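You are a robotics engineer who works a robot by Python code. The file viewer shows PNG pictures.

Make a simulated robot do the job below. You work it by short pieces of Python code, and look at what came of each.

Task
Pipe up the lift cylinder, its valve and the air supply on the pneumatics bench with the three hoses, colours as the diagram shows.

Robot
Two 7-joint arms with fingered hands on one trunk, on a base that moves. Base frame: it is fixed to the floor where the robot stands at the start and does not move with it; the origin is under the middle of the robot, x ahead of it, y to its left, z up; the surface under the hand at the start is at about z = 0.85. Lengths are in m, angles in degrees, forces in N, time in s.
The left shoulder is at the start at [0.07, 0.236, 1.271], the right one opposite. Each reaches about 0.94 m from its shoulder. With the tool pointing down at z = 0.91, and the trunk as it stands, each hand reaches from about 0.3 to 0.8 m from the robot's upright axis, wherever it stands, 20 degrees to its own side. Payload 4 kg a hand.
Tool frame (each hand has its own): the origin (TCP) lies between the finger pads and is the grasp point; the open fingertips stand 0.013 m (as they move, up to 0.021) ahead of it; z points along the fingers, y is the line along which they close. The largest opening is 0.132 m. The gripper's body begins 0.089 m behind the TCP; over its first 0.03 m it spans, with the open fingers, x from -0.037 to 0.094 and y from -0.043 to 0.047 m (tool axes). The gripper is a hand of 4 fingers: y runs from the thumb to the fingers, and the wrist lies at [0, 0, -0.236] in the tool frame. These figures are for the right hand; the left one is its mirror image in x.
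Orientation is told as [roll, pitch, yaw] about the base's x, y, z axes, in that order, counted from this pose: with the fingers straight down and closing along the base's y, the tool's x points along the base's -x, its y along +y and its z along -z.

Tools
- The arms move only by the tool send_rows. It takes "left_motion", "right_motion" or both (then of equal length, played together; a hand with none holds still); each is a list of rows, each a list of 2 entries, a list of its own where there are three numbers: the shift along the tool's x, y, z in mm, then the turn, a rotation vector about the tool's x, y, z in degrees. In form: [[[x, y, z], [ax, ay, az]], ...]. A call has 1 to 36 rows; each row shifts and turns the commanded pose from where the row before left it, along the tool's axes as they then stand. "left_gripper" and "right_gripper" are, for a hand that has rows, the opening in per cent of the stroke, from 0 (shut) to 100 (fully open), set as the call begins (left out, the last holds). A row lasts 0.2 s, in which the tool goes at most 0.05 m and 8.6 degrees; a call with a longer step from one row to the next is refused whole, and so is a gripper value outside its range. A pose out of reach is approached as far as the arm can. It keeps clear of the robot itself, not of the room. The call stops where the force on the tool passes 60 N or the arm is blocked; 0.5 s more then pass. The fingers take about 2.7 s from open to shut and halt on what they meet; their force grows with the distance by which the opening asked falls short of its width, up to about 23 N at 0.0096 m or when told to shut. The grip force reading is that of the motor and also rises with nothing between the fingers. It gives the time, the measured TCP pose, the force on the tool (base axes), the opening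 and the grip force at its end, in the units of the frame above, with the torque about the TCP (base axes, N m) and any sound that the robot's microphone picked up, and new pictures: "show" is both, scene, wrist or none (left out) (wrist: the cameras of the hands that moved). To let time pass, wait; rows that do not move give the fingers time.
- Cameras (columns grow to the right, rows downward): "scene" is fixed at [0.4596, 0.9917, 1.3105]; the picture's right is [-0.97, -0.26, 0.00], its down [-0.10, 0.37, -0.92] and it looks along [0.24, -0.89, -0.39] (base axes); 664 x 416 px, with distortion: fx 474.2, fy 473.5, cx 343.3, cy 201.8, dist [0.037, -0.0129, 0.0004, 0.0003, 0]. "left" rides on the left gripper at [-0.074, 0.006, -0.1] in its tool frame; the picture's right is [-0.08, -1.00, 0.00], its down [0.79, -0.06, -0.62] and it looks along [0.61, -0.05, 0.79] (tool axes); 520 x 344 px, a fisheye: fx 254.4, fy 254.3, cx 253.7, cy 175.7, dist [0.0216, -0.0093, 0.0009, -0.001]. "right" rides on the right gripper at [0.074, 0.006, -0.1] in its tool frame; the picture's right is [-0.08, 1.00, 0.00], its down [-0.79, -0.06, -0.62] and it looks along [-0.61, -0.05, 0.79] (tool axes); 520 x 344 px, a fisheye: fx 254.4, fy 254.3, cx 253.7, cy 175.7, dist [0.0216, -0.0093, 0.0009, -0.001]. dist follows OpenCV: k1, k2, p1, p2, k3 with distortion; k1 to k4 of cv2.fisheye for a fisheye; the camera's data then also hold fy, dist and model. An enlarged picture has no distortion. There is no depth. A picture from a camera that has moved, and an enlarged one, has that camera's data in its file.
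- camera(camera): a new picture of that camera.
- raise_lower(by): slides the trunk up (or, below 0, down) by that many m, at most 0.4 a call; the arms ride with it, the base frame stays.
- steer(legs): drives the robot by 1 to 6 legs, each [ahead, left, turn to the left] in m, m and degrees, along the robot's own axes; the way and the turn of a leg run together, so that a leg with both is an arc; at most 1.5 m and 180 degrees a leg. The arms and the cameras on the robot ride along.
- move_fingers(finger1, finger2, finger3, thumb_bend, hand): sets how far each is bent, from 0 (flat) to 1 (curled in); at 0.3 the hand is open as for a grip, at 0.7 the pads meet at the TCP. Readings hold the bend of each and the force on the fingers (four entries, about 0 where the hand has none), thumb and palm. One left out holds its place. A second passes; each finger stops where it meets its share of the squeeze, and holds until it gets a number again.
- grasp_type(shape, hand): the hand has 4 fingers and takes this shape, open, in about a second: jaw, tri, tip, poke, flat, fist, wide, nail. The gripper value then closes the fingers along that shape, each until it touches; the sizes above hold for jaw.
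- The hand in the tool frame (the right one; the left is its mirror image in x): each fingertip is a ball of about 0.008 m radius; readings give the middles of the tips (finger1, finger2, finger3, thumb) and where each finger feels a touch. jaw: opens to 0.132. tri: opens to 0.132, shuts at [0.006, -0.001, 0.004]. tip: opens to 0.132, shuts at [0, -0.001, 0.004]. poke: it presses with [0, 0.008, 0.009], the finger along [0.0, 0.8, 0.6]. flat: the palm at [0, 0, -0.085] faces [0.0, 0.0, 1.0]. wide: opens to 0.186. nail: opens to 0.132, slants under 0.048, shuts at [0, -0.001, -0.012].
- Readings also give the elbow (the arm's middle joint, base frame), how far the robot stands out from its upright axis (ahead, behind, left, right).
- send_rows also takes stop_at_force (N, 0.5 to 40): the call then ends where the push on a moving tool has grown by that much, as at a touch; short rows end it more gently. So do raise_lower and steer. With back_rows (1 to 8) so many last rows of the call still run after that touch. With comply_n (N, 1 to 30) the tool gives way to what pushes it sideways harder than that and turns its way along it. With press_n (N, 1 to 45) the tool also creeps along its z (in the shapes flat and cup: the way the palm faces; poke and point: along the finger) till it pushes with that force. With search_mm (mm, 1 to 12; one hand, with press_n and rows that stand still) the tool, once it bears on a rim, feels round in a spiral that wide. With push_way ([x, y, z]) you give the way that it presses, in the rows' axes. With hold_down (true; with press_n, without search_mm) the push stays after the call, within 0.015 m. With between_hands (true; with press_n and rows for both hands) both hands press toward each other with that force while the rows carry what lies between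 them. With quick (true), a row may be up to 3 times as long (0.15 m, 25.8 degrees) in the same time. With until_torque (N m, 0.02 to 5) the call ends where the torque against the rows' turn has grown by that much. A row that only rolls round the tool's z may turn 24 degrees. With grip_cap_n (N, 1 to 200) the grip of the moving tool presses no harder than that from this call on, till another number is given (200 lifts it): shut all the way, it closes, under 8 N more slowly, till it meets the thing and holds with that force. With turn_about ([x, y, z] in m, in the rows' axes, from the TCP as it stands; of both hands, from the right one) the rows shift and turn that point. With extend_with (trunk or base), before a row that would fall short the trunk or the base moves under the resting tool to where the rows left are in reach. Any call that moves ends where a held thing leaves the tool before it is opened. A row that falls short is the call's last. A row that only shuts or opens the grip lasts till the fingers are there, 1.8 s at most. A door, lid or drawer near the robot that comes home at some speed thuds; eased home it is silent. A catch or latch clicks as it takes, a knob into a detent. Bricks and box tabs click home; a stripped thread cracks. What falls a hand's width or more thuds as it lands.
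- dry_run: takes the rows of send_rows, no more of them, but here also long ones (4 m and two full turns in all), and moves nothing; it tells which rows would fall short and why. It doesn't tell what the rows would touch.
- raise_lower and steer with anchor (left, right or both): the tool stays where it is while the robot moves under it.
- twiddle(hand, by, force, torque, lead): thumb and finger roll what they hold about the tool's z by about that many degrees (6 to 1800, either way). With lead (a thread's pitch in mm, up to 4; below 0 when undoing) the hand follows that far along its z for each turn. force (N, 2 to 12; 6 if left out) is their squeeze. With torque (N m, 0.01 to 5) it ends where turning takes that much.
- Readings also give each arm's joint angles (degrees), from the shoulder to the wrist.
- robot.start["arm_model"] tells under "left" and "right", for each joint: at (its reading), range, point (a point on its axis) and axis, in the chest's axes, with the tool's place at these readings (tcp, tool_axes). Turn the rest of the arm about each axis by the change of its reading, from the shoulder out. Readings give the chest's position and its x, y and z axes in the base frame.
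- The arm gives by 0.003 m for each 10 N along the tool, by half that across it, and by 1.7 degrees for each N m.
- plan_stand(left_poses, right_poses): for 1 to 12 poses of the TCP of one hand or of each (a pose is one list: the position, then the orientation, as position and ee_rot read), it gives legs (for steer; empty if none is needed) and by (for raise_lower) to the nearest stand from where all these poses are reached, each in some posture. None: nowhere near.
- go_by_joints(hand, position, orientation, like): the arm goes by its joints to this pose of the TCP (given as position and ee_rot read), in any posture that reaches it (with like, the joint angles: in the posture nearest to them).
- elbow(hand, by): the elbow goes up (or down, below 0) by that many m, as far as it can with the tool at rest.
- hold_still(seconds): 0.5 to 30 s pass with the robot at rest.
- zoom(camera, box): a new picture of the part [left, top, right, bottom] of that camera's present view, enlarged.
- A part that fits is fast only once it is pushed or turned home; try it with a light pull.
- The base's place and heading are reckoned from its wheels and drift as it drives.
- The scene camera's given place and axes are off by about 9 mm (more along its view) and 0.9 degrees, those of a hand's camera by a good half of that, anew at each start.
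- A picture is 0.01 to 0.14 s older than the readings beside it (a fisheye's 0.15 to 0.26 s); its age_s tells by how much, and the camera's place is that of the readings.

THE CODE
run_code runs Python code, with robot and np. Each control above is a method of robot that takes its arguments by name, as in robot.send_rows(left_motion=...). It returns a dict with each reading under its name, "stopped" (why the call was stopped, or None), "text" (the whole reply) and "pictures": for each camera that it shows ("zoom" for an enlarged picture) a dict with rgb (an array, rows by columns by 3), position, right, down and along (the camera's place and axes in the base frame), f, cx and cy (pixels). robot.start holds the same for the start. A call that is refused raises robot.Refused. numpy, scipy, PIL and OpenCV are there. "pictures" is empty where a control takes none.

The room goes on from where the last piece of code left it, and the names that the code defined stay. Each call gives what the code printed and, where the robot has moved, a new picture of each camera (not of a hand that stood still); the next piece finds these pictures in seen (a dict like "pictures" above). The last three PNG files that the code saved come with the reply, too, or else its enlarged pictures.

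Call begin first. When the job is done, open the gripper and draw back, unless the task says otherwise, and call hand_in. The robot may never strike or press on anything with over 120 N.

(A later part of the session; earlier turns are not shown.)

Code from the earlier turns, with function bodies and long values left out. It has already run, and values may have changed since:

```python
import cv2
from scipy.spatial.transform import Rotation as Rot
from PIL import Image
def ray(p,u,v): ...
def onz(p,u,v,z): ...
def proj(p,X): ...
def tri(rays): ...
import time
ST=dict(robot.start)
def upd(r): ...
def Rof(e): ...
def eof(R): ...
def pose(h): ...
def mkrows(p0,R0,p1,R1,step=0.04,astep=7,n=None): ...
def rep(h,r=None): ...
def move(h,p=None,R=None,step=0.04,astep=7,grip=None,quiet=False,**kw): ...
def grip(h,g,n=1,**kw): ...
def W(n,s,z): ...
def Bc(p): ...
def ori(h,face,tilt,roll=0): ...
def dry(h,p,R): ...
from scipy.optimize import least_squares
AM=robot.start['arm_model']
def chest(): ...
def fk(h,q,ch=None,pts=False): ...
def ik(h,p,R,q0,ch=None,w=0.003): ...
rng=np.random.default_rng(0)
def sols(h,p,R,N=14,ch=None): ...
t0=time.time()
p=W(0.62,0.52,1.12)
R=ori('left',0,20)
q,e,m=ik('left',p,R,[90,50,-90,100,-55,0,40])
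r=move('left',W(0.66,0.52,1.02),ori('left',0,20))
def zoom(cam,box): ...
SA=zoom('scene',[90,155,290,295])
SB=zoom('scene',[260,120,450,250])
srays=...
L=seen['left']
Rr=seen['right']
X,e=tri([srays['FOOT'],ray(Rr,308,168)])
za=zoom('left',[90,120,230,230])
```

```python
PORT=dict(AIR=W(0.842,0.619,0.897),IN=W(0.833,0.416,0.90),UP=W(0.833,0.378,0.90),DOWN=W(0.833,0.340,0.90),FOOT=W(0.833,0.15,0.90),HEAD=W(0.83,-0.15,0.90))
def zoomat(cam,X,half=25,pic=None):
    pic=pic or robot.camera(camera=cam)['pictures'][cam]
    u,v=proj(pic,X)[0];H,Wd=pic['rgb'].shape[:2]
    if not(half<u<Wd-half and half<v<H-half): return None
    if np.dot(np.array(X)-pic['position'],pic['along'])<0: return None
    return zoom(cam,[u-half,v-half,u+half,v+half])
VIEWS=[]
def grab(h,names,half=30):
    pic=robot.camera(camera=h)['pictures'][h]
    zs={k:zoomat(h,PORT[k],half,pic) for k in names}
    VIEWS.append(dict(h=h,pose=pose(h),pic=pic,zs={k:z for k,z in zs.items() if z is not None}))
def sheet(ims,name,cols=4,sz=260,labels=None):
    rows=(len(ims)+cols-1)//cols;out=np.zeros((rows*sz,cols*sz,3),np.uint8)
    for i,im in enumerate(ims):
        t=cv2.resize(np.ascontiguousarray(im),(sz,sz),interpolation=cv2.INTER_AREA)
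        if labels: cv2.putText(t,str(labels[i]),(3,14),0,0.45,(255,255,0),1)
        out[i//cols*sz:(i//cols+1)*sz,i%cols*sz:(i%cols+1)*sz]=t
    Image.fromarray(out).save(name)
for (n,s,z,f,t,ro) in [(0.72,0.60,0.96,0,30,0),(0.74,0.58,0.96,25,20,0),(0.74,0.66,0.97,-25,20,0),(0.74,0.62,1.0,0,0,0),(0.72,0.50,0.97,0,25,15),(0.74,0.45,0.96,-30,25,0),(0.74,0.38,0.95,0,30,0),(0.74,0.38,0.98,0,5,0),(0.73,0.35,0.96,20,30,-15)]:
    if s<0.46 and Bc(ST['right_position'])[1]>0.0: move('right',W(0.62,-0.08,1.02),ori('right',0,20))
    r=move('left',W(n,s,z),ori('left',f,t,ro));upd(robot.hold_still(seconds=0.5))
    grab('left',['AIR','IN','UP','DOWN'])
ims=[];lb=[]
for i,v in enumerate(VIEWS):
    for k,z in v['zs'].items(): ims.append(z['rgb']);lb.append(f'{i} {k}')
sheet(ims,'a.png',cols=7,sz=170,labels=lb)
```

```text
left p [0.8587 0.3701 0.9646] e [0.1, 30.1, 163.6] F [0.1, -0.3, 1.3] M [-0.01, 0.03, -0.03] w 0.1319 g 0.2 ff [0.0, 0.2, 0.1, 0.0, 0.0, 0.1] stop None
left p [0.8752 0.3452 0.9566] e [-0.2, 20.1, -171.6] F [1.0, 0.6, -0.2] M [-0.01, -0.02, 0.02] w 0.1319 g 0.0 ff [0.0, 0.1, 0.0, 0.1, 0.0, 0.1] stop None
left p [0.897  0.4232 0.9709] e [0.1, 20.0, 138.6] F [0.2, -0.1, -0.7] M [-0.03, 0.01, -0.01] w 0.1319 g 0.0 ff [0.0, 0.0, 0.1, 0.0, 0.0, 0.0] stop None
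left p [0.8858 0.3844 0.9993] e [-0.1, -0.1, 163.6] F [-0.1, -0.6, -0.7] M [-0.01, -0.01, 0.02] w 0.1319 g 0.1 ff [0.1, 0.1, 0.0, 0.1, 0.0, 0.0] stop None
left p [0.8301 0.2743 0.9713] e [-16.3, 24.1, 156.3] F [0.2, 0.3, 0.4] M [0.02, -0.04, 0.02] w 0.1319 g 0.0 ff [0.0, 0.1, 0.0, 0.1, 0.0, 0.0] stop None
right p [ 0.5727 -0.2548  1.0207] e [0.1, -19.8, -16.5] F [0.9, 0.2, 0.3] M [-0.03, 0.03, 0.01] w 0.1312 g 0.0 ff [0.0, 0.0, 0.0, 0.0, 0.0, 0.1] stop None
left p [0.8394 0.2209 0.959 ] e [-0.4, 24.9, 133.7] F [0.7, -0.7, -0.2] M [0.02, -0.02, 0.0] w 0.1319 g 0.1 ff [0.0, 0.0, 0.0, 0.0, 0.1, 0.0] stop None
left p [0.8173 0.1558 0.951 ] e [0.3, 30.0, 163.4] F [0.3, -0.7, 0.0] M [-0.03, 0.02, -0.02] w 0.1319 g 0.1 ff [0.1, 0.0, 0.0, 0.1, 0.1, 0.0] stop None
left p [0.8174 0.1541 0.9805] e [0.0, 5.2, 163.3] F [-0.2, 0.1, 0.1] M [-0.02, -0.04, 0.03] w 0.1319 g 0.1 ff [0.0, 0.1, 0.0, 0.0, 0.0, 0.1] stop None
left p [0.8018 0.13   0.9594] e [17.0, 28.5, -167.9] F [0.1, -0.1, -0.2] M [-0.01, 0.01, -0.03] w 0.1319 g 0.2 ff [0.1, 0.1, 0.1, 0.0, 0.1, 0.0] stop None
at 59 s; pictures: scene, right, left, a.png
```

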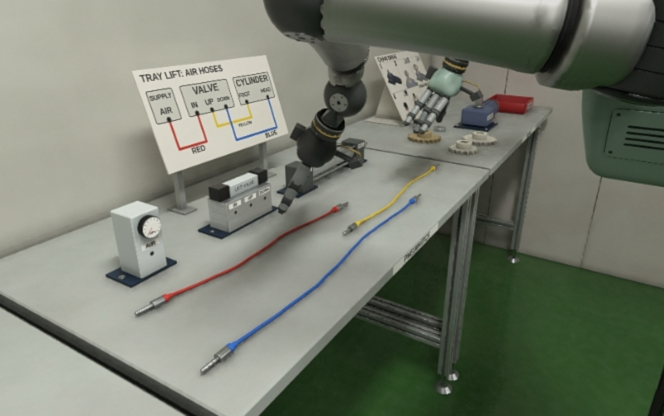

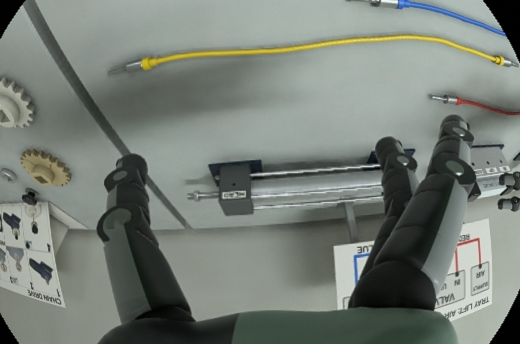

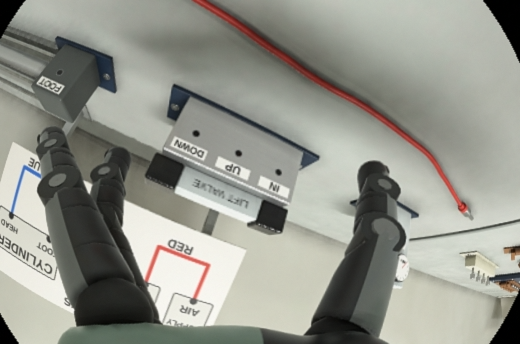

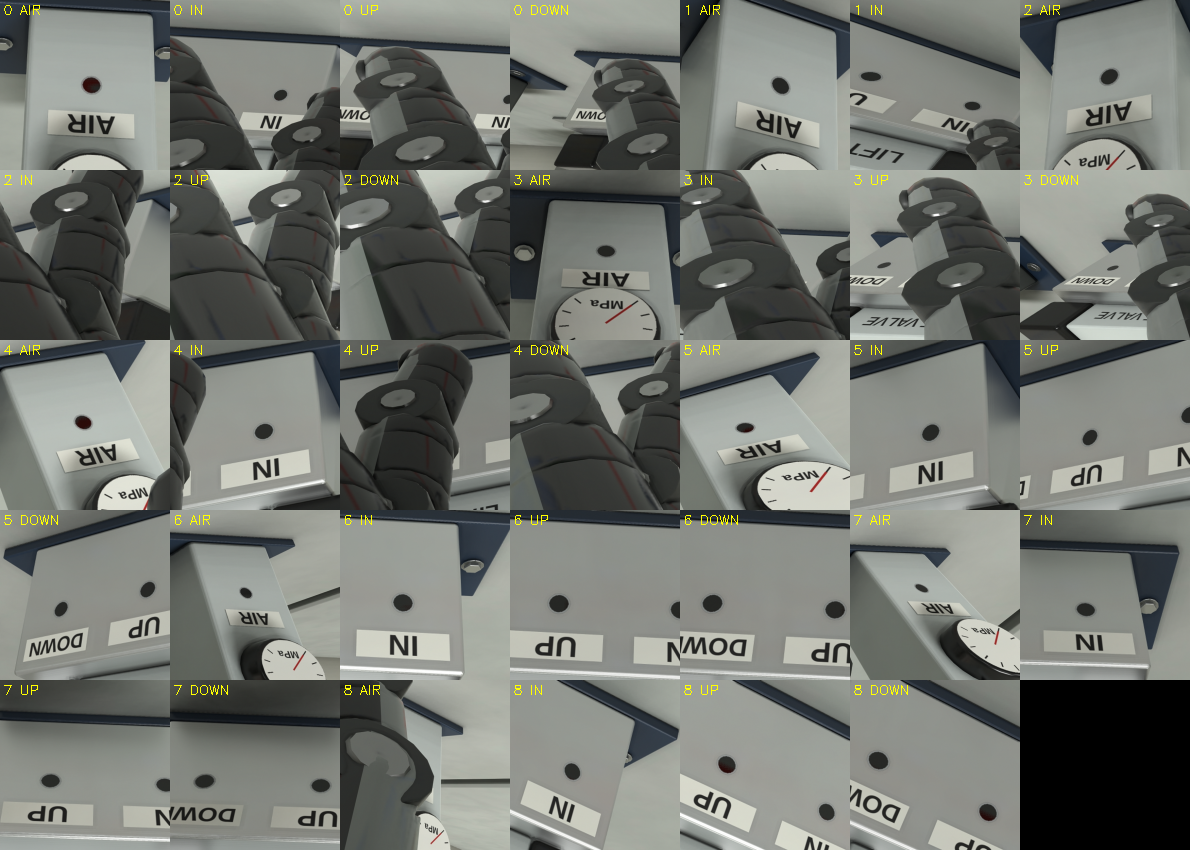

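```python
def blob(z,u,v,rad=45):
    g=z['rgb'].astype(float).mean(2);u=int(round(u));v=int(round(v))
    x0=max(0,u-rad);y0=max(0,v-rad);sub=cv2.GaussianBlur(g[y0:v+rad,x0:u+rad],(0,0),1.0)
    c=np.median(sub[v-y0-3:v-y0+4,u-x0-3:u-x0+4]);bg=np.median(np.r_[sub[0],sub[-1],sub[:,0],sub[:,-1]])
    m=(sub<(c+bg)/2).astype(np.uint8);n,lab,st,cen=cv2.connectedComponentsWithStats(m)
    l=lab[v-y0,u-x0]
    cs,_=cv2.findContours((lab==l).astype(np.uint8),cv2.RETR_EXTERNAL,cv2.CHAIN_APPROX_NONE)
    el=cv2.fitEllipse(max(cs,key=len))
    return np.array(el[0])+[x0,y0],el[1]
seeds={(0,'AIR'):(91,85),(0,'IN'):(280,95),(1,'AIR'):(780,86),(1,'IN'):(972,105),(2,'AIR'):(1109,77),(3,'AIR'):(606,251),(4,'AIR'):(83,422),(4,'IN'):(264,431),(5,'AIR'):(745,427),(5,'IN'):(930,432),(5,'UP'):(1090,437),(5,'DOWN'):(61,609),(6,'AIR'):(245,593),(6,'IN'):(403,603),(6,'UP'):(558,603),(6,'DOWN'):(712,603),(7,'AIR'):(921,588),(7,'IN'):(1085,609),(7,'UP'):(50,780),(7,'DOWN'):(205,781),(8,'IN'):(572,771),(8,'UP'):(727,764),(8,'DOWN'):(878,760)}
OBS=[]
for (i,k),(u,v) in seeds.items():
    z=VIEWS[i]['zs'][k];H,Wd=z['rgb'].shape[:2]
    c,ax=blob(z,(u%170)/170*Wd,(v%170)/170*H)
    OBS.append((i,k,c));print(i,k,c,np.round(ax,1),round(max(ax)/z['f']*np.dot(PORT[k]-z['position'],z['along'])*1000,1))
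def camR(p): return np.stack([p['right'],p['down'],p['along']],1)
for v in VIEWS[:4]:
    p,R=v['pose'];print(R.T@(v['pic']['position']-p),(R.T@camR(v['pic'])).ravel())
CAL=dict(left=np.zeros(6),right=np.zeros(6),scene=np.zeros(6))
def fix(z,cam,c=None):
    c=CAL[cam] if c is None else c
    C=camR(z);o=dict(z);o['position']=np.array(z['position'])+C@c[:3]
    C2=C@Rot.from_rotvec(c[3:]).as_matrix();o['right'],o['down'],o['along']=C2.T
    return o
def bundle(names,cams,obs):
    def f(x):
        cal={c:x[6*i:6*i+6] for i,c in enumerate(cams)};P={k:x[6*len(cams)+3*i:][:3] for i,k in enumerate(names)}
        res=[]
        for i,k,c in obs:
            v=VIEWS[i];o,d=ray(fix(v['zs'][k],v['h'],cal[v['h']]),*c)
            res+=list(np.cross(P[k]-o,d)/0.0008)
        for c in cams: res+=list(cal[c]/np.array([.004]*3+[.007]*3))
        return np.array(res)
    s=least_squares(f,np.r_[np.zeros(6*len(cams)),np.concatenate([PORT[k] for k in names])],x_scale=0.001)
    cov=np.sqrt(np.diag(np.linalg.inv(s.jac.T@s.jac)))
    for i,c in enumerate(cams): CAL[c]=s.x[6*i:6*i+6];print(c,CAL[c],cov[6*i:6*i+6])
    for i,k in enumerate(names): PORT[k]=s.x[6*len(cams)+3*i:][:3];print(k,Bc(PORT[k]),cov[6*len(cams)+3*i:][:3])
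    print(np.round(np.linalg.norm(s.fun[:3*len(obs)].reshape(-1,3),axis=1)*0.8,1))
bundle(['AIR','IN','UP','DOWN'],['left'],OBS)
```

```text
0 AIR [279.4075 260.3176] [47.3 53.9] 7.3
0 IN [337.7975 290.8439] [29.9 41.3] 7.6
1 AIR [307.2742 262.0339] [43.2 56.3] 7.1
1 IN [374.2827 323.7299] [24.8 47.3] 9.5
2 AIR [272.9079 234.482 ] [42.2 55.9] 7.4
3 AIR [293.6583 247.8261] [33.5 52.9] 7.3
4 AIR [254.291  251.7796] [38.9 50.3] 7.4
4 IN [286.907  279.3121] [43.9 55.8] 7.3
5 AIR [198.9156 268.2429] [28.5 52.4] 10.8
5 IN [246.5225 283.0296] [43.5 56.3] 6.9
5 UP [213.5176 297.9124] [37.4 51.7] 6.8
5 DOWN [186.5383 303.0275] [32.1 48.8] 6.8
6 AIR [231.9154 253.3547] [25.9 38.3] 8.2
6 IN [192.1295 283.5123] [50.5 57.7] 6.9
6 UP [149.3154 285.9135] [51.2 57.9] 6.9
6 DOWN [ 98.9564 285.2179] [50.5 59.3] 7.0
7 AIR [218.5555 238.9586] [17.9 41.2] 9.1
7 IN [200.8631 304.3721] [38.3 54.9] 7.0
7 UP [154.1986 307.9398] [39.1 55.3] 7.0
7 DOWN [105.3796 309.4695] [39.6 58.8] 7.4
8 IN [190.3568 279.8117] [44.  52.3] 6.9
8 UP [142.9489 258.7052] [47.8 55.2] 6.9
8 DOWN [ 86.6336 246.0153] [50.8 60.1] 7.2
[-0.0741  0.0073 -0.0976] [-0.0746  0.7849  0.6151 -0.9972 -0.0585 -0.0462 -0.0003 -0.6168  0.7871]
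[-0.0732  0.0051 -0.0993] [-0.078   0.7853  0.6142 -0.997  -0.061  -0.0486 -0.0008 -0.616   0.7876]
[-0.0748  0.0058 -0.0998] [-0.076   0.7857  0.6139 -0.9971 -0.0603 -0.0464  0.0007 -0.6156  0.788 ]
[-0.073   0.0057 -0.1014] [-0.0786  0.7832  0.6168 -0.9969 -0.0625 -0.0477  0.001  -0.6187  0.7857]
left [ 0.0065 -0.0024 -0.0074  0.01   -0.0003 -0.002 ] [0.0012 0.0016 0.0009 0.0044 0.004  0.002 ]
AIR [0.8369 0.6294 0.8917] [0.001  0.0009 0.0012]
IN [0.842  0.4178 0.8927] [0.001  0.0009 0.0013]
UP [0.8429 0.3696 0.8932] [0.0012 0.0009 0.0015]
DOWN [0.844  0.3216 0.8934] [0.0012 0.001  0.0015]
[0.8 0.3 0.6 0.6 0.2 0.6 0.2 0.7 0.7 0.6 0.3 0.3 0.5 0.3 0.3 0.3 0.7 0.4 0.4 0.4 0.4 0.3 0.3]
at 59 s; pictures: none, as the robot has not moved
```

```python
move('left',W(0.66,0.70,1.02),ori('left',0,20))
n0=len(VIEWS)
for (n,s,z,f,t,ro) in [(0.73,-0.15,0.95,0,30,0),(0.75,-0.17,0.96,-25,20,0),(0.76,-0.13,0.99,20,0,0),(0.73,0.0,0.97,0,20,15),(0.75,0.15,0.95,0,30,0),(0.76,0.17,0.99,-15,0,0),(0.74,0.14,0.96,30,25,-15),(0.75,0.33,0.96,25,25,0),(0.74,0.36,0.95,0,30,0),(0.74,0.35,0.99,0,5,0)]:
    r=move('right',W(n,s,z),ori('right',f,t,ro));upd(robot.hold_still(seconds=0.5))
    grab('right',['HEAD','FOOT'] if s<0.1 else ['FOOT','DOWN','UP','IN'])
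ims=[];lb=[]
for i,v in enumerate(VIEWS):
    if i<n0: continue
    for k,z in v['zs'].items(): ims.append(z['rgb']);lb.append(f'{i} {k}')
sheet(ims,'a.png',cols=7,sz=170,labels=lb)
print(ST['right_joint angles'])
```

```text
left p [0.8307 0.4857 1.019 ] e [0.3, 20.3, 163.7] F [0.3, 0.2, 0.4] M [-0.04, -0.02, 0.0] w 0.1319 g 0.0 ff [0.0, 0.1, 0.0, 0.0, 0.0, 0.0] stop None
right p [ 0.6585 -0.3485  0.9491] e [0.3, -30.1, -16.6] F [0.9, 0.6, -0.2] M [0.0, 0.02, 0.01] w 0.1312 g 0.0 ff [0.0, 0.0, 0.0, 0.0, 0.1, 0.0] stop None
right p [ 0.6689 -0.3772  0.9611] e [-0.2, -19.8, -41.4] F [-0.2, 0.0, 0.5] M [0.02, 0.01, -0.01] w 0.1312 g 0.0 ff [0.1, 0.0, 0.1, 0.1, 0.0, 0.0] stop None
right p [ 0.6894 -0.3411  0.9884] e [0.2, -0.1, 3.3] F [0.1, 0.4, 0.7] M [0.01, 0.01, -0.03] w 0.1312 g 0.0 ff [0.1, 0.1, 0.1, 0.0, 0.1, 0.0] stop None
right p [ 0.7003 -0.2071  0.9679] e [15.7, -19.5, -21.8] F [-0.5, -0.2, -0.4] M [-0.02, 0.0, -0.02] w 0.1312 g 0.1 ff [0.0, 0.1, 0.0, 0.0, 0.0, 0.1] stop None
right p [ 0.761  -0.0694  0.9507] e [0.0, -29.4, -16.7] F [-0.3, -0.5, -0.2] M [0.01, -0.02, -0.03] w 0.1312 g 0.1 ff [0.0, 0.1, 0.0, 0.0, 0.0, 0.0] stop None
right p [ 0.7758 -0.0519  0.9912] e [-0.2, -0.2, -31.4] F [-0.6, 0.2, 0.5] M [-0.05, -0.01, 0.0] w 0.1312 g 0.0 ff [0.0, 0.0, 0.1, 0.0, 0.1, 0.1] stop None
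right p [ 0.7479 -0.0788  0.961 ] e [-16.1, -24.0, 19.8] F [-0.8, 0.2, 0.7] M [0.01, 0.01, 0.01] w 0.1312 g 0.1 ff [0.0, 0.0, 0.0, 0.1, 0.0, 0.1] stop None
right p [0.8135 0.1063 0.9575] e [-0.7, -25.1, 8.8] F [-0.6, 0.0, 0.3] M [-0.01, -0.04, -0.01] w 0.1312 g 0.1 ff [0.0, 0.0, 0.0, 0.1, 0.0, 0.0] stop None
right p [0.8113 0.1343 0.9494] e [0.3, -29.9, -16.6] F [-0.1, 0.3, 0.4] M [0.04, -0.02, 0.01] w 0.1312 g 0.1 ff [0.0, 0.1, 0.1, 0.1, 0.1, 0.1] stop None
right p [0.8107 0.1259 0.9912] e [0.0, -4.8, -16.5] F [-0.4, 0.2, -0.8] M [0.02, 0.02, 0.03] w 0.1312 g 0.1 ff [0.0, 0.1, 0.0, 0.0, 0.0, 0.0] stop None
[102.1, -21.7, -122.4, 33.0, -75.2, 32.7, 57.1]
at 84 s; pictures: scene, right, left, a.png
```

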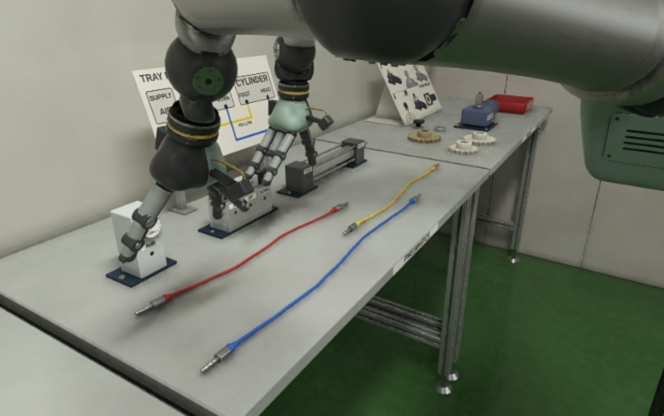

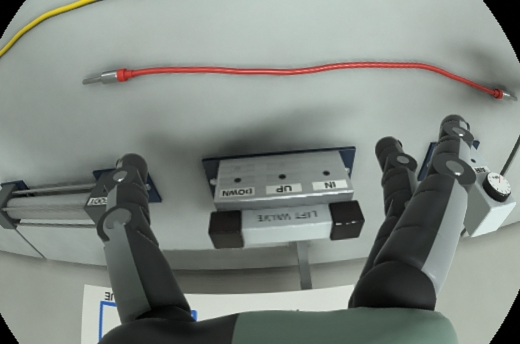

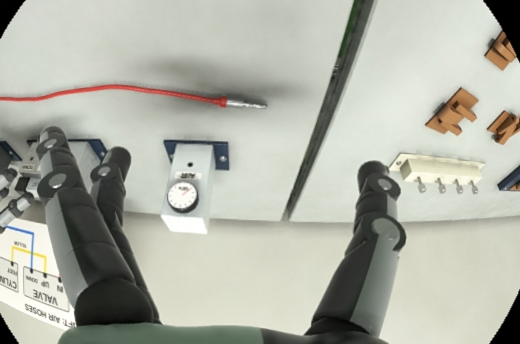

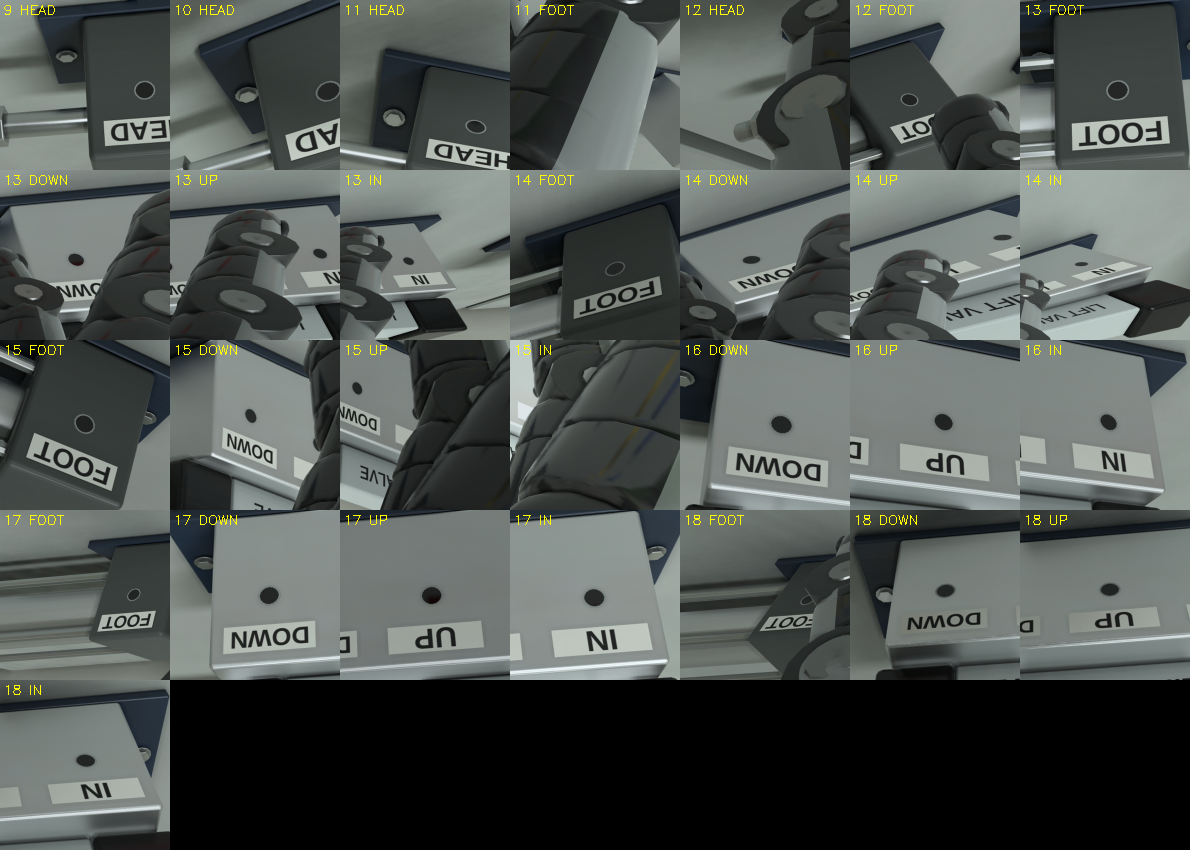

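```python
seeds={(9,'HEAD'):(144,90),(10,'HEAD'):(327,91),(11,'HEAD'):(476,126),(12,'FOOT'):(909,99),(13,'FOOT'):(1117,90),(13,'DOWN'):(76,259),(13,'IN'):(408,261),(14,'FOOT'):(615,268),(14,'DOWN'):(751,259),(14,'IN'):(1081,264),(15,'FOOT'):(84,424),(15,'DOWN'):(250,415),(16,'DOWN'):(781,424),(16,'UP'):(943,422),(16,'IN'):(1108,422),(17,'FOOT'):(133,594),(17,'DOWN'):(269,595),(17,'UP'):(431,595),(17,'IN'):(594,597),(18,'DOWN'):(945,590),(18,'UP'):(1110,589),(18,'IN'):(85,760)}
for (i,k),(u,v) in seeds.items():
    z=VIEWS[i]['zs'][k];H,Wd=z['rgb'].shape[:2];s0=np.array([(u%170+.5)/170*Wd,(v%170+.5)/170*H])-0.5
    try: c,ax=blob(z,*s0)
    except Exception as ex: c=s0;ax=(0,0)
    if np.linalg.norm(c-s0)>5: print('bad',i,k,c,s0);c=s0
    OBS.append((i,k,c))
PORT['HEAD']=W(0.83,-0.13,0.89)
bundle(['AIR','IN','UP','DOWN','FOOT','HEAD'],['left','right'],OBS)
SOBS=dict(AIR=(SA,219,291),IN=(SA,464,170),UP=(SA,509,148),DOWN=(SA,550,127),FOOT=(SB,182,181),HEAD=(SB,350,98))
def f(c):
    res=[]
    for k,(z,u,v) in SOBS.items():
        o,d=ray(fix(z,'scene',c),u,v);res+=list(np.cross(PORT[k]-o,d)/0.001)
    return np.r_[res,c/np.array([.006,.006,.012,.012,.012,.012])]
s=least_squares(f,np.zeros(6),x_scale=0.001);CAL['scene']=s.x;print(s.x,s.fun)
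```

```text
left [ 0.0066 -0.002  -0.0079  0.0099 -0.0021 -0.0021] [0.0011 0.0013 0.0008 0.0043 0.0038 0.0019]
right [-0.0034  0.0003 -0.0063 -0.0053 -0.0013  0.0022] [0.0011 0.0015 0.0009 0.005  0.0036 0.0018]
AIR [0.837  0.6291 0.8921] [0.0009 0.0008 0.001 ]
IN [0.8413 0.4173 0.8936] [0.0007 0.0006 0.0009]
UP [0.8424 0.3693 0.8939] [0.001  0.0007 0.001 ]
DOWN [0.8437 0.3213 0.894 ] [0.0007 0.0006 0.0009]
FOOT [0.849  0.1497 0.8935] [0.001  0.0007 0.001 ]
HEAD [ 0.8526 -0.1306  0.8953] [0.002  0.0009 0.0016]
[0.8 0.3 0.6 0.7 0.2 0.7 0.2 0.6 0.5 0.3 0.3 0.3 0.5 0.4 0.4 0.4 0.7 0.6 0.5 0.5 0.4 0.3 0.4 0.5 0.4 0.8 0.6 0.8 0.8 1.  0.5 0.4 0.5 0.5 0.7 0.7 0.5
 0.3 0.6 0.4 0.4 0.6 0.1 0.3 0.5]
[-0.0006  0.0041  0.0023  0.0035 -0.0077 -0.0189] [-0.453  -0.4186  0.063   0.2344 -0.0384  0.3418  0.3994  0.1527  0.1136  0.0367 -0.1041  0.2724 -0.4995  0.3742 -1.4684  0.2522 -0.1218  0.5996
 -0.105   0.6853  0.1908  0.2928 -0.6406 -1.573 ]
at 84 s; pictures: none, as the robot has not moved
```

```python
move('right',W(0.62,0.05,1.03),ori('right',0,20))
move('left',W(0.74,0.68,0.96),ori('left',0,0));upd(robot.hold_still(seconds=0.5))
A1=zoomat('left',W(0.76,0.68,0.855),45)
A2=zoomat('scene',W(0.76,0.68,0.855),45)
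print(ST['left_joint angles'])
print(dry('left',W(0.76,0.68,0.86),ori('left',85,30)))
```

```text
right p [ 0.6087 -0.1284  1.0288] e [-0.1, -20.3, -16.4] F [0.0, 0.3, -0.5] M [-0.02, 0.05, 0.04] w 0.1312 g 0.0 ff [0.1, 0.1, 0.0, 0.0, 0.0, 0.0] stop None
left p [0.9044 0.4386 0.9608] e [0.0, 0.0, 163.5] F [-0.8, 0.2, 0.1] M [0.0, -0.02, -0.03] w 0.1319 g 0.0 ff [0.1, 0.1, 0.0, 0.0, 0.0, 0.1] stop None
[105.7, 36.1, -127.5, 56.8, -72.5, 25.5, 20.6]
every row is in reach
left fingertips at the last pose, as now bent (base frame): [[1.007, 0.374, 0.861], [0.99, 0.411, 0.857], [1.021, 0.411, 0.884], [0.85, 0.466, 0.858]]
at 88 s; pictures: scene, right, left, 174_zoom.png, 176_zoom.png
```

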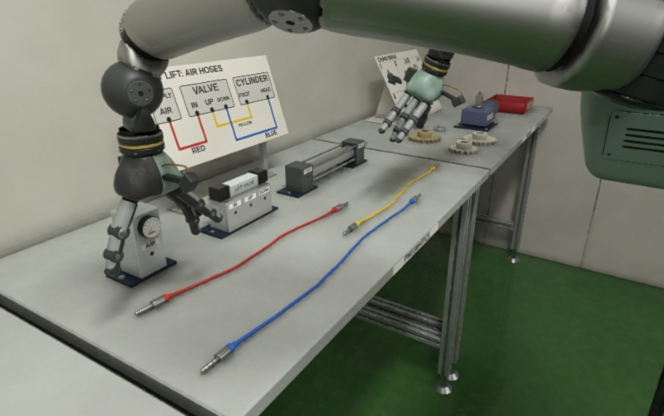

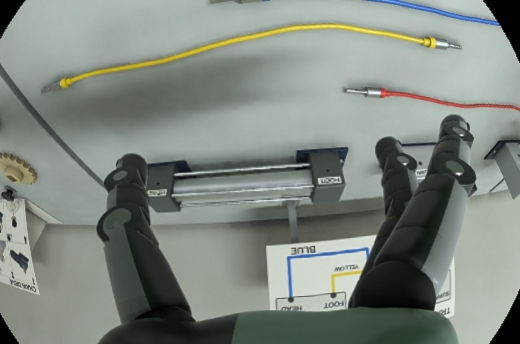

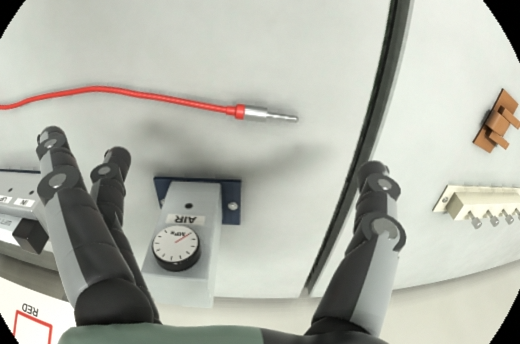

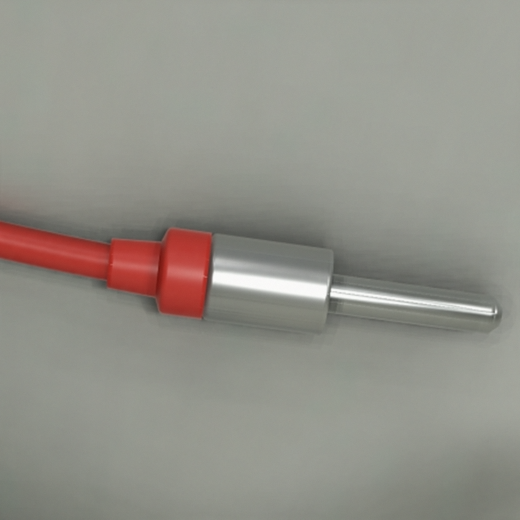

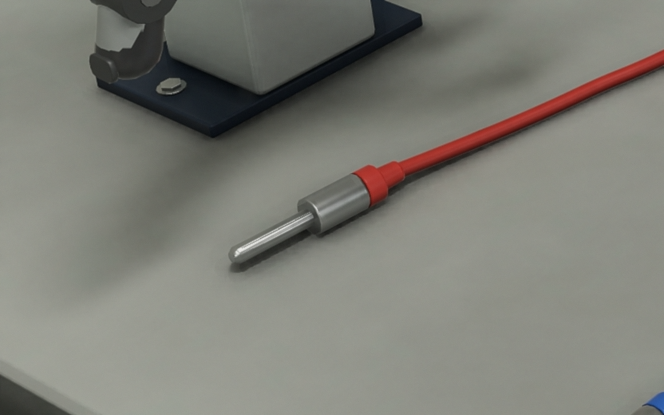

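```python
a=fix(A1,'left');b=fix(A2,'scene')
for nm,u1,u2 in [('tip',(501,315),(232,259)),('shoulder',(329,291),(308,217)),('collar',(208,277),(360,192))]:
    X,e=tri([ray(a,*u1),ray(b,*u2)]);print(nm,Bc(X),e)
zz=0.856
pts={k:Bc(onz(a,*uv,zz)) for k,uv in dict(tip=(501,315),sh=(329,291),col=(208,277),col2=(162,270),boot=(109,264)).items()}
for k in pts: print(k,pts[k],np.linalg.norm(pts[k]-pts['tip']))
d=np.dot(W(*pts['sh'])-a['position'],a['along']);print('mm/px',d/a['f']*1000,'body',84*d/a['f'],'stem',39*d/a['f'],'collar',89*d/a['f'])
```

```text
tip [0.7574 0.7269 0.8545] [7.864876467131242e-05, 7.864876467140593e-05]
shoulder [0.7553 0.6977 0.8552] [0.00019630283926314128, 0.00019630283926335034]
collar [0.7544 0.6773 0.8543] [0.0002540843713524191, 0.00025408437135213444]
tip [0.7568 0.7266 0.856 ] 0.0
sh [0.7548 0.6975 0.856 ] 0.029184644043881845
col [0.7539 0.6775 0.856 ] 0.04926430276753156
col2 [0.7533 0.6699 0.856 ] 0.056856891732692115
boot [0.7529 0.6612 0.856 ] 0.06551867000135081
mm/px 0.16521772887169023 body 0.013878289225221978 stem 0.006443491425995918 collar 0.014704377869580428
at 88 s; pictures: none, as the robot has not moved
```

```python
move('left',W(0.70,0.66,0.98),ori('left',0,20))
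r=upd(robot.move_fingers(hand='left',finger1=1.0,finger3=1.0,finger2=0.55,thumb_bend=0.55))
print(r['left_fingertips'],r['left_bend'],r['left_width'],r['left_shape'])
r=upd(robot.hold_still(seconds=2))
print(r['left_fingertips'],r['left_bend'],r['left_width'],r['left_finger forces'])
z=zoomat('scene',pose('left')[0]+[0,0,0.04],75)
```

```text
left p [0.858  0.4351 0.9819] e [0.2, 19.8, 163.6] F [-0.4, -0.3, -0.6] M [0.01, 0.0, -0.01] w 0.1319 g 0.0 ff [0.0, 0.0, 0.1, 0.0, 0.0, 0.0] stop None
[[-0.0226, 0.0578, 0.0101], [-0.0006, 0.0429, 0.0091], [0.0233, 0.0582, 0.0098], [0.0001, -0.0539, 0.0084]] [0.39, 0.48, 0.39, 0.36] 0.0997 fingers
[[-0.0223, -0.0152, -0.007], [0.0004, 0.0326, 0.0056], [0.0228, -0.0153, -0.0068], [0.0001, -0.0348, 0.0039]] [0.81, 0.55, 0.81, 0.55] 0.017 [0.0, 0.0, 0.0, 0.1, 0.0, 0.1]
at 93 s; pictures: scene, left, 183_zoom.png
```

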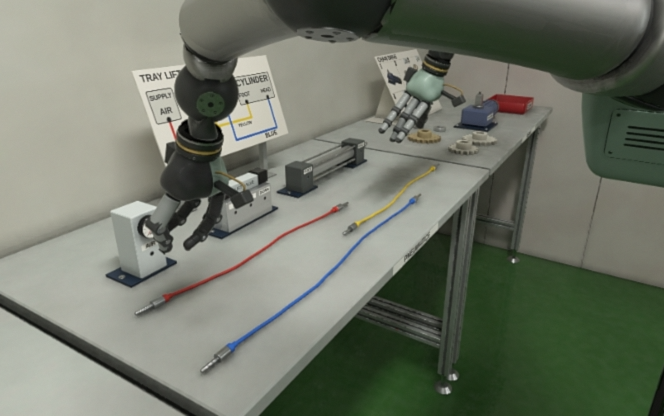

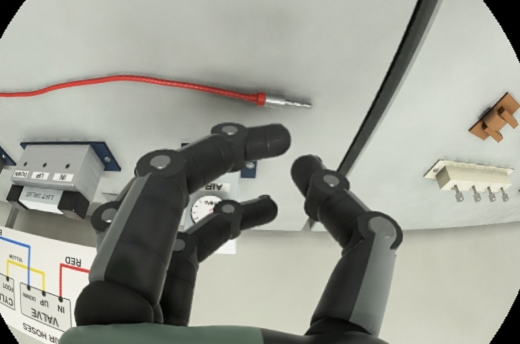

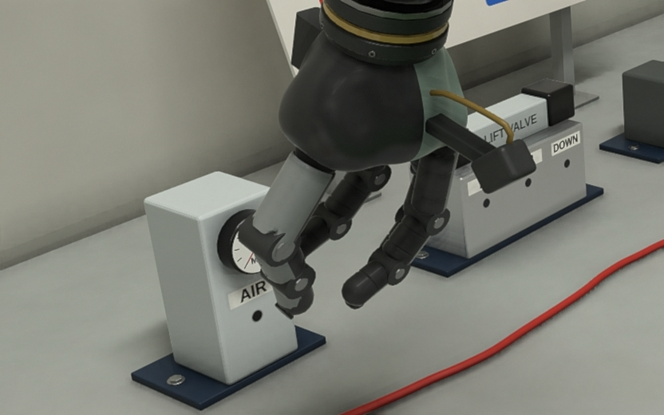

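```python
r=upd(robot.hold_still(seconds=2))
print(r['left_fingertips'],r['left_bend'],r['left_width'],r['left_finger forces'])
r=upd(robot.move_fingers(hand='left',finger2=0.66,thumb_bend=0.66));r=upd(robot.hold_still(seconds=1))
print(r['left_fingertips'],r['left_bend'],r['left_width'],r['left_finger forces'])
z=zoomat('scene',pose('left')[0]+[0,0,0.04],75)
```

```text
[[-0.0229, -0.0229, -0.0302], [0.0004, 0.0326, 0.0056], [0.0227, -0.0231, -0.0313], [0.0002, -0.0336, 0.0043]] [0.94, 0.55, 0.94, 0.55] 0.0286 [0.0, 0.1, 0.0, 0.0, 0.0, 0.1]
[[-0.0237, -0.0222, -0.0439], [-0.0003, 0.0157, 0.0056], [0.0225, -0.0219, -0.0441], [-0.0007, -0.0077, -0.004]] [1.0, 0.66, 1.0, 0.68] 0.0329 [0.0, 0.0, 0.0, 0.0, 0.0, 0.1]
at 98 s; pictures: scene, left, 189_zoom.png
```

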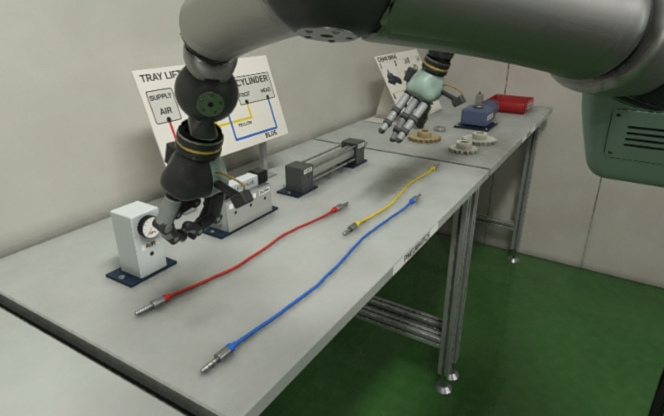

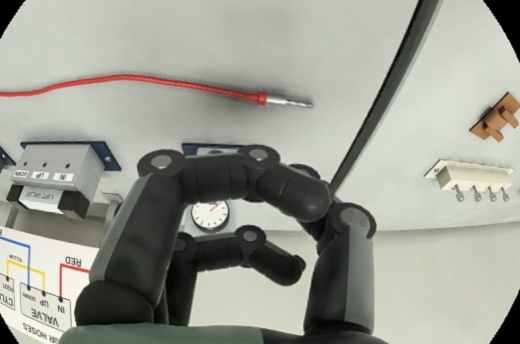

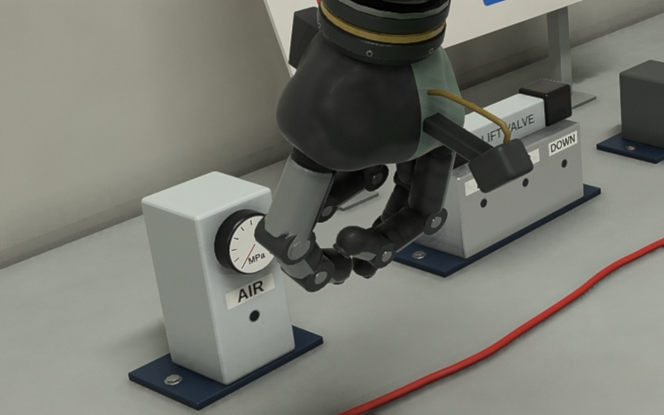

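```python
r=upd(robot.grasp_type(shape='tip',hand='left'));r=upd(robot.hold_still(seconds=3))
print(r['left_fingertips'])
move('left',W(0.62,0.55,1.06),ori('left',-20,20))
r=upd(robot.steer(legs=[[0.01,0.34,0]]));print(r['robot x, y, heading'],r['stopped'],Bc(r['chest position']))
move('right',W(0.72,0.50,0.99),ori('right',0,20));print(ST['right_joint angles'])
def snap(h,names,half=40,sheetname='a.png'):
    upd(robot.hold_still(seconds=0.5));grab(h,names,half);v=VIEWS[-1]
    return len(VIEWS)-1
i1=snap('right',['AIR','IN','UP','DOWN'])
move('right',W(0.74,0.62,0.96),ori('right',20,30))
i2=snap('right',['AIR','IN','UP','DOWN'])
def showviews(idx):
    ims=[];lb=[]
    for i in idx:
        for k,z in VIEWS[i]['zs'].items():
            im=z['rgb'].copy();u,v=proj(fix(z,VIEWS[i]['h']),PORT[k])[0];cv2.drawMarker(im,(int(u),int(v)),(0,255,0),cv2.MARKER_CROSS,14,2)
            ims.append(im);lb.append(f'{i} {k}')
    sheet(ims,'a.png',cols=4,sz=260,labels=lb)
showviews([i1,i2])
```

```text
[[-0.0226, 0.1036, -0.0131], [0.0002, 0.0739, 0.0055], [0.0227, 0.1026, -0.013], [0.0, -0.0745, 0.0033]]
left p [0.7502 0.35   1.058 ] e [-0.1, 20.2, 143.6] F [-0.1, 0.3, -0.1] M [0.02, 0.01, -0.05] w 0.1322 g 0.0 ff [0.0, 0.1, 0.0, 0.0, 0.1, 0.1] stop None
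[0.2723, 0.5532, -17.0] None [0.1077 0.6106 1.2736]
right p [0.8325 0.2766 0.99  ] e [-0.3, -19.9, -16.4] F [0.7, 0.2, -1.1] M [0.01, 0.02, 0.09] w 0.1312 g 0.0 ff [0.1, 0.0, 0.1, 0.0, 0.0, 0.1] stop None
[108.6, 23.1, -113.4, 98.1, -66.5, -4.6, 73.9]
right p [0.884  0.3841 0.9613] e [0.1, -30.1, 3.5] F [-0.3, -0.4, 0.6] M [-0.02, 0.02, 0.02] w 0.1312 g 0.1 ff [0.0, 0.0, 0.0, 0.0, 0.0, 0.1] stop None
at 111 s; pictures: scene, right, left, a.png
```

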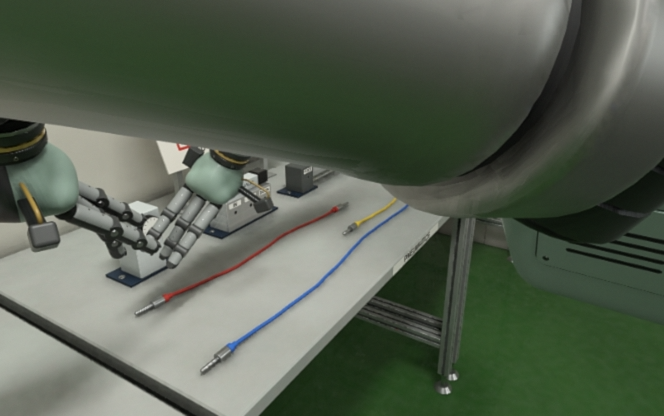

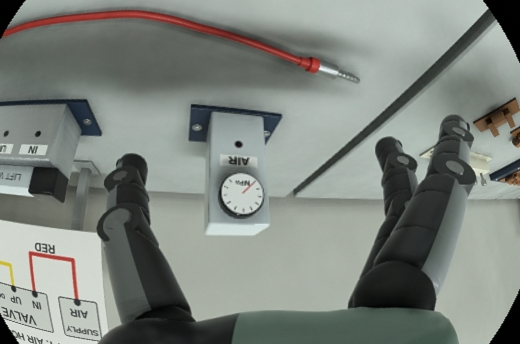

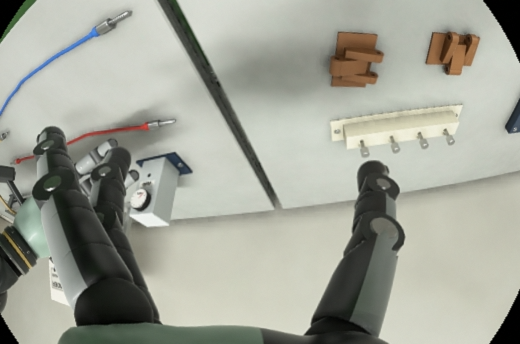

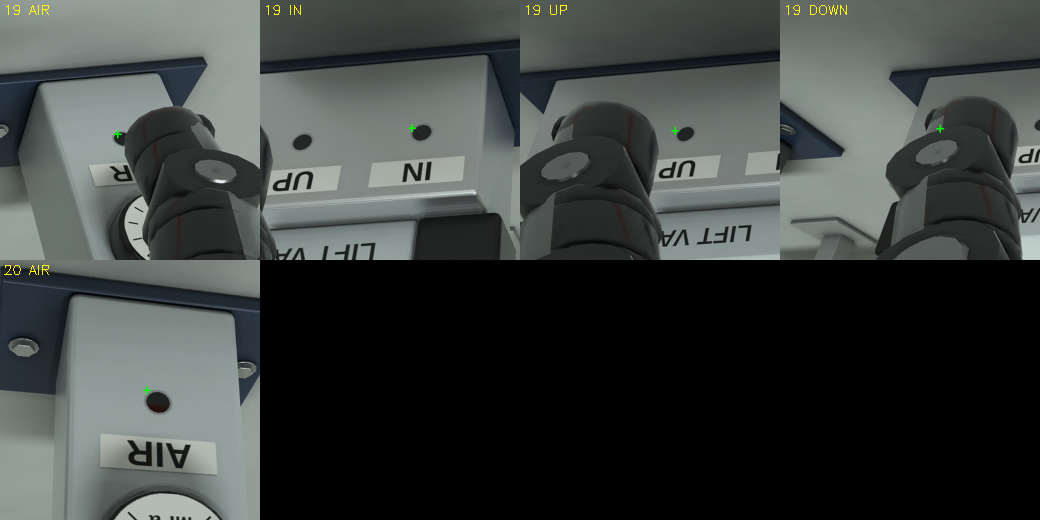

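```python
PORT0={k:v.copy() for k,v in PORT.items()};C0=W(0.84,0.35,0.894)
REG=np.zeros(4)
def Tw(X,x=None):
    x=REG if x is None else x
    return Rot.from_euler('z',x[3]).as_matrix()@(np.array(X)-C0)+C0+x[:3]
def fx(z,cam):
    o=fix(z,cam)
    if cam=='scene':
        Rz=Rot.from_euler('z',REG[3]).as_matrix();o['position']=Tw(o['position'])
        for k in('right','down','along'): o[k]=Rz@o[k]
    return o
def register(obs):
    global REG
    rays=[]
    for i,k,uv in obs:
        z=VIEWS[i]['zs'][k];s0=np.array(uv,float)%260*z['rgb'].shape[0]/260
        try: c,ax=blob(z,*s0,rad=35)
        except: c=s0
        if np.linalg.norm(c-s0)>5: print('manual',i,k);c=s0
        rays.append((k,ray(fix(z,VIEWS[i]['h']),*c)))
    def f(x):
        return np.r_[np.concatenate([np.cross(Tw(PORT0[k],x)-o,d)/0.0008 for k,(o,d) in rays]),(x-REG)/[.01,.01,.001,.01]]
    s=least_squares(f,REG.copy(),x_scale=.001);REG=s.x;print('REG',Bc(REG[:3]),np.degrees(REG[3]),np.round(s.fun,1))
    for k in PORT0: PORT[k]=Tw(PORT0[k])
register([(19,'IN',(421,132)),(19,'UP',(685,134)),(20,'AIR',(158,402))])
move('left',W(0.66,0.98,1.04),ori('left',-40,20))
G=Tw(W(0.7547,0.6837,0.8547));print(Bc(G))
Rg=ori('right',86.5+np.degrees(REG[3]),30)
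move('right',G+[0,0,0.10]+W(-0.02,0,0),Rg,grip=30)
move('right',G+[0,0,0.04]-0.005*Rg[:,2],Rg);print(ST['right_joint angles'],ST['right_fingertips'])
upd(robot.hold_still(seconds=0.5))
A1=zoomat('right',G,60);A2=zoomat('left',G,40)
```

```text
REG [0.0016 0.0038 0.0009] -0.4437094326072021 [-0.3  0.3 -0.6  0.1  0.   0.1  0.2 -0.9  0.5  0.3  0.3  0.9 -0.8]
left p [0.911  0.751  1.0387] e [-0.2, 20.0, 123.6] F [1.3, 0.0, 0.9] M [-0.04, 0.01, 0.03] w 0.1322 g 0.0 ff [0.0, 0.0, 0.1, 0.1, 0.0, 0.1] stop None
[0.7589 0.6881 0.8556]
right p [0.9028 0.4485 0.9546] e [-0.1, -30.0, 69.4] F [0.4, -0.2, -0.5] M [-0.03, 0.03, 0.01] w 0.0395 g 0.1 ff [0.0, 0.1, 0.0, 0.0, 0.0, 0.0] stop None
right p [0.9232 0.4417 0.9   ] e [0.0, -30.0, 69.5] F [-0.2, 0.9, 0.1] M [0.02, -0.02, -0.02] w 0.0395 g 0.1 ff [0.0, 0.0, 0.1, 0.1, 0.1, 0.0] stop None
[95.5, 4.6, -125.5, 62.3, -28.7, 30.0, -11.4] [[0.0239, 0.1017, -0.0114], [0.0001, 0.0274, 0.0051], [-0.0236, 0.1008, -0.0099], [0.0008, -0.0302, 0.0039]]
at 117 s; pictures: scene, right, left, 212_zoom.png, 214_zoom.png
```

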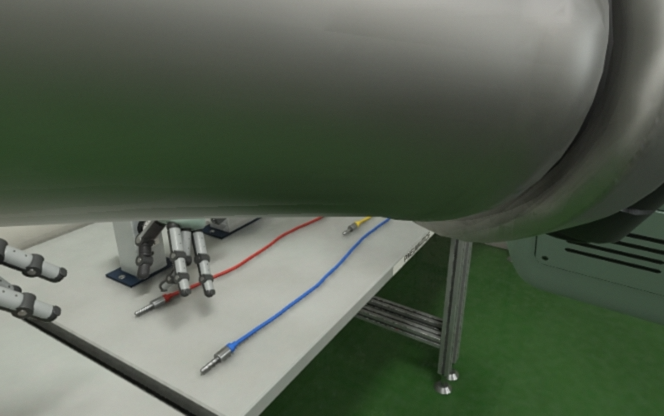

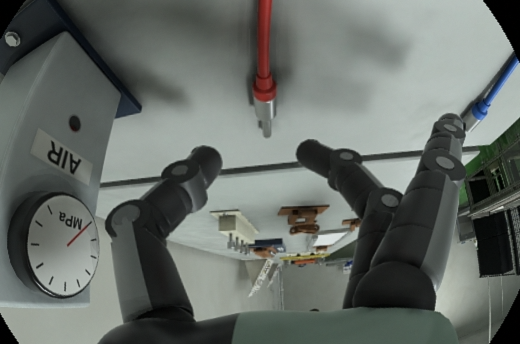

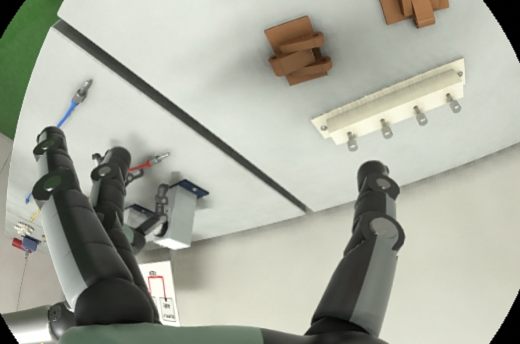

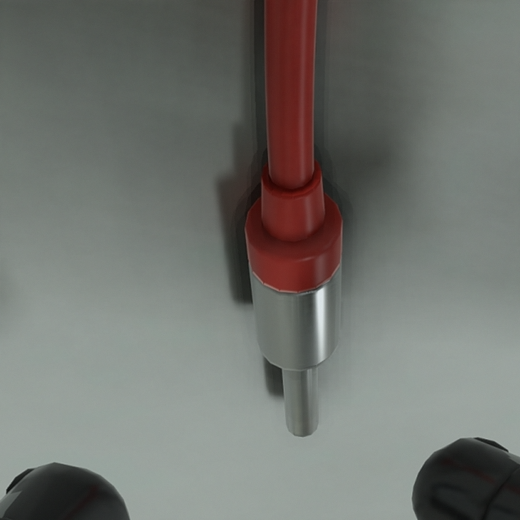

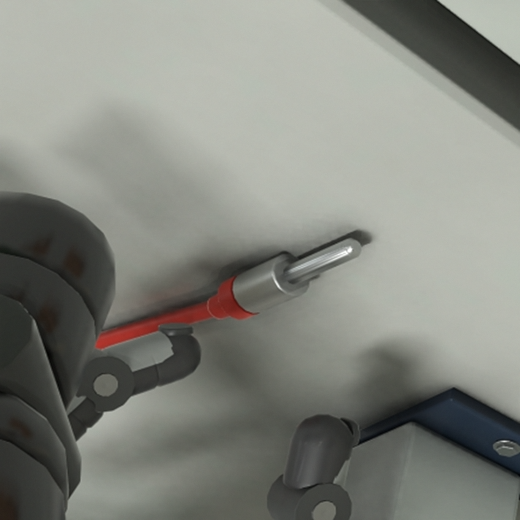

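```python
PROF=[(0.0,0.0015),(0.0025,0.0032),(0.029,0.0032),(0.029,0.007),(0.049,0.007),(0.049,0.0074),(0.0568,0.0074),(0.0568,0.0045),(0.0655,0.0045)]
def circ(c,ax,r,n=40):
    ax=ax/np.linalg.norm(ax);u=np.cross(ax,[0.1,0.2,1]);u/=np.linalg.norm(u);v=np.cross(ax,u)
    t=np.linspace(0,2*np.pi,n);return c+r*(np.outer(np.cos(t),u)+np.outer(np.sin(t),v))
def poly(im,z,P,col):
    cv2.polylines(im,[np.round(proj(z,P)*8).astype(np.int32)],False,col,1,cv2.LINE_AA,3)
def overlay(z,cam,plugs=(),ports=(),hand=None,name=None):
    zz=fx(z,cam);im=np.ascontiguousarray(z['rgb'].copy())
    for tip,d in plugs:
        for l,r in PROF: poly(im,zz,circ(tip-d*l,d,r),(0,255,0))
    for k in ports: poly(im,zz,circ(PORT[k],pdir(),0.0035),(255,255,0))
    if hand:
        p,R=pose(hand)
        for t in np.array(ST[hand+'_fingertips'])[[1,3]]:
            c=p+R@t;poly(im,zz,circ(c,c-zz['position'],0.008),(0,255,255))
    if name: Image.fromarray(im).save(name)
    return im
def fdir(face): return W(np.cos(np.radians(face)),np.sin(np.radians(face)),0)
def pface(): return 1.2+np.degrees(REG[3])
def pdir(): return fdir(pface())
d=fdir(86.5+np.degrees(REG[3]));tip=G+0.043*d
A1=zoomat('right',G+[0,0,0.015],85)
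overlay(A1,'right',[(tip,d)],hand='right',name='a.png');overlay(A2,'left',[(tip,d)],hand='right',name='b.png');
```

```text
at 117 s; pictures: a.png, b.png
```

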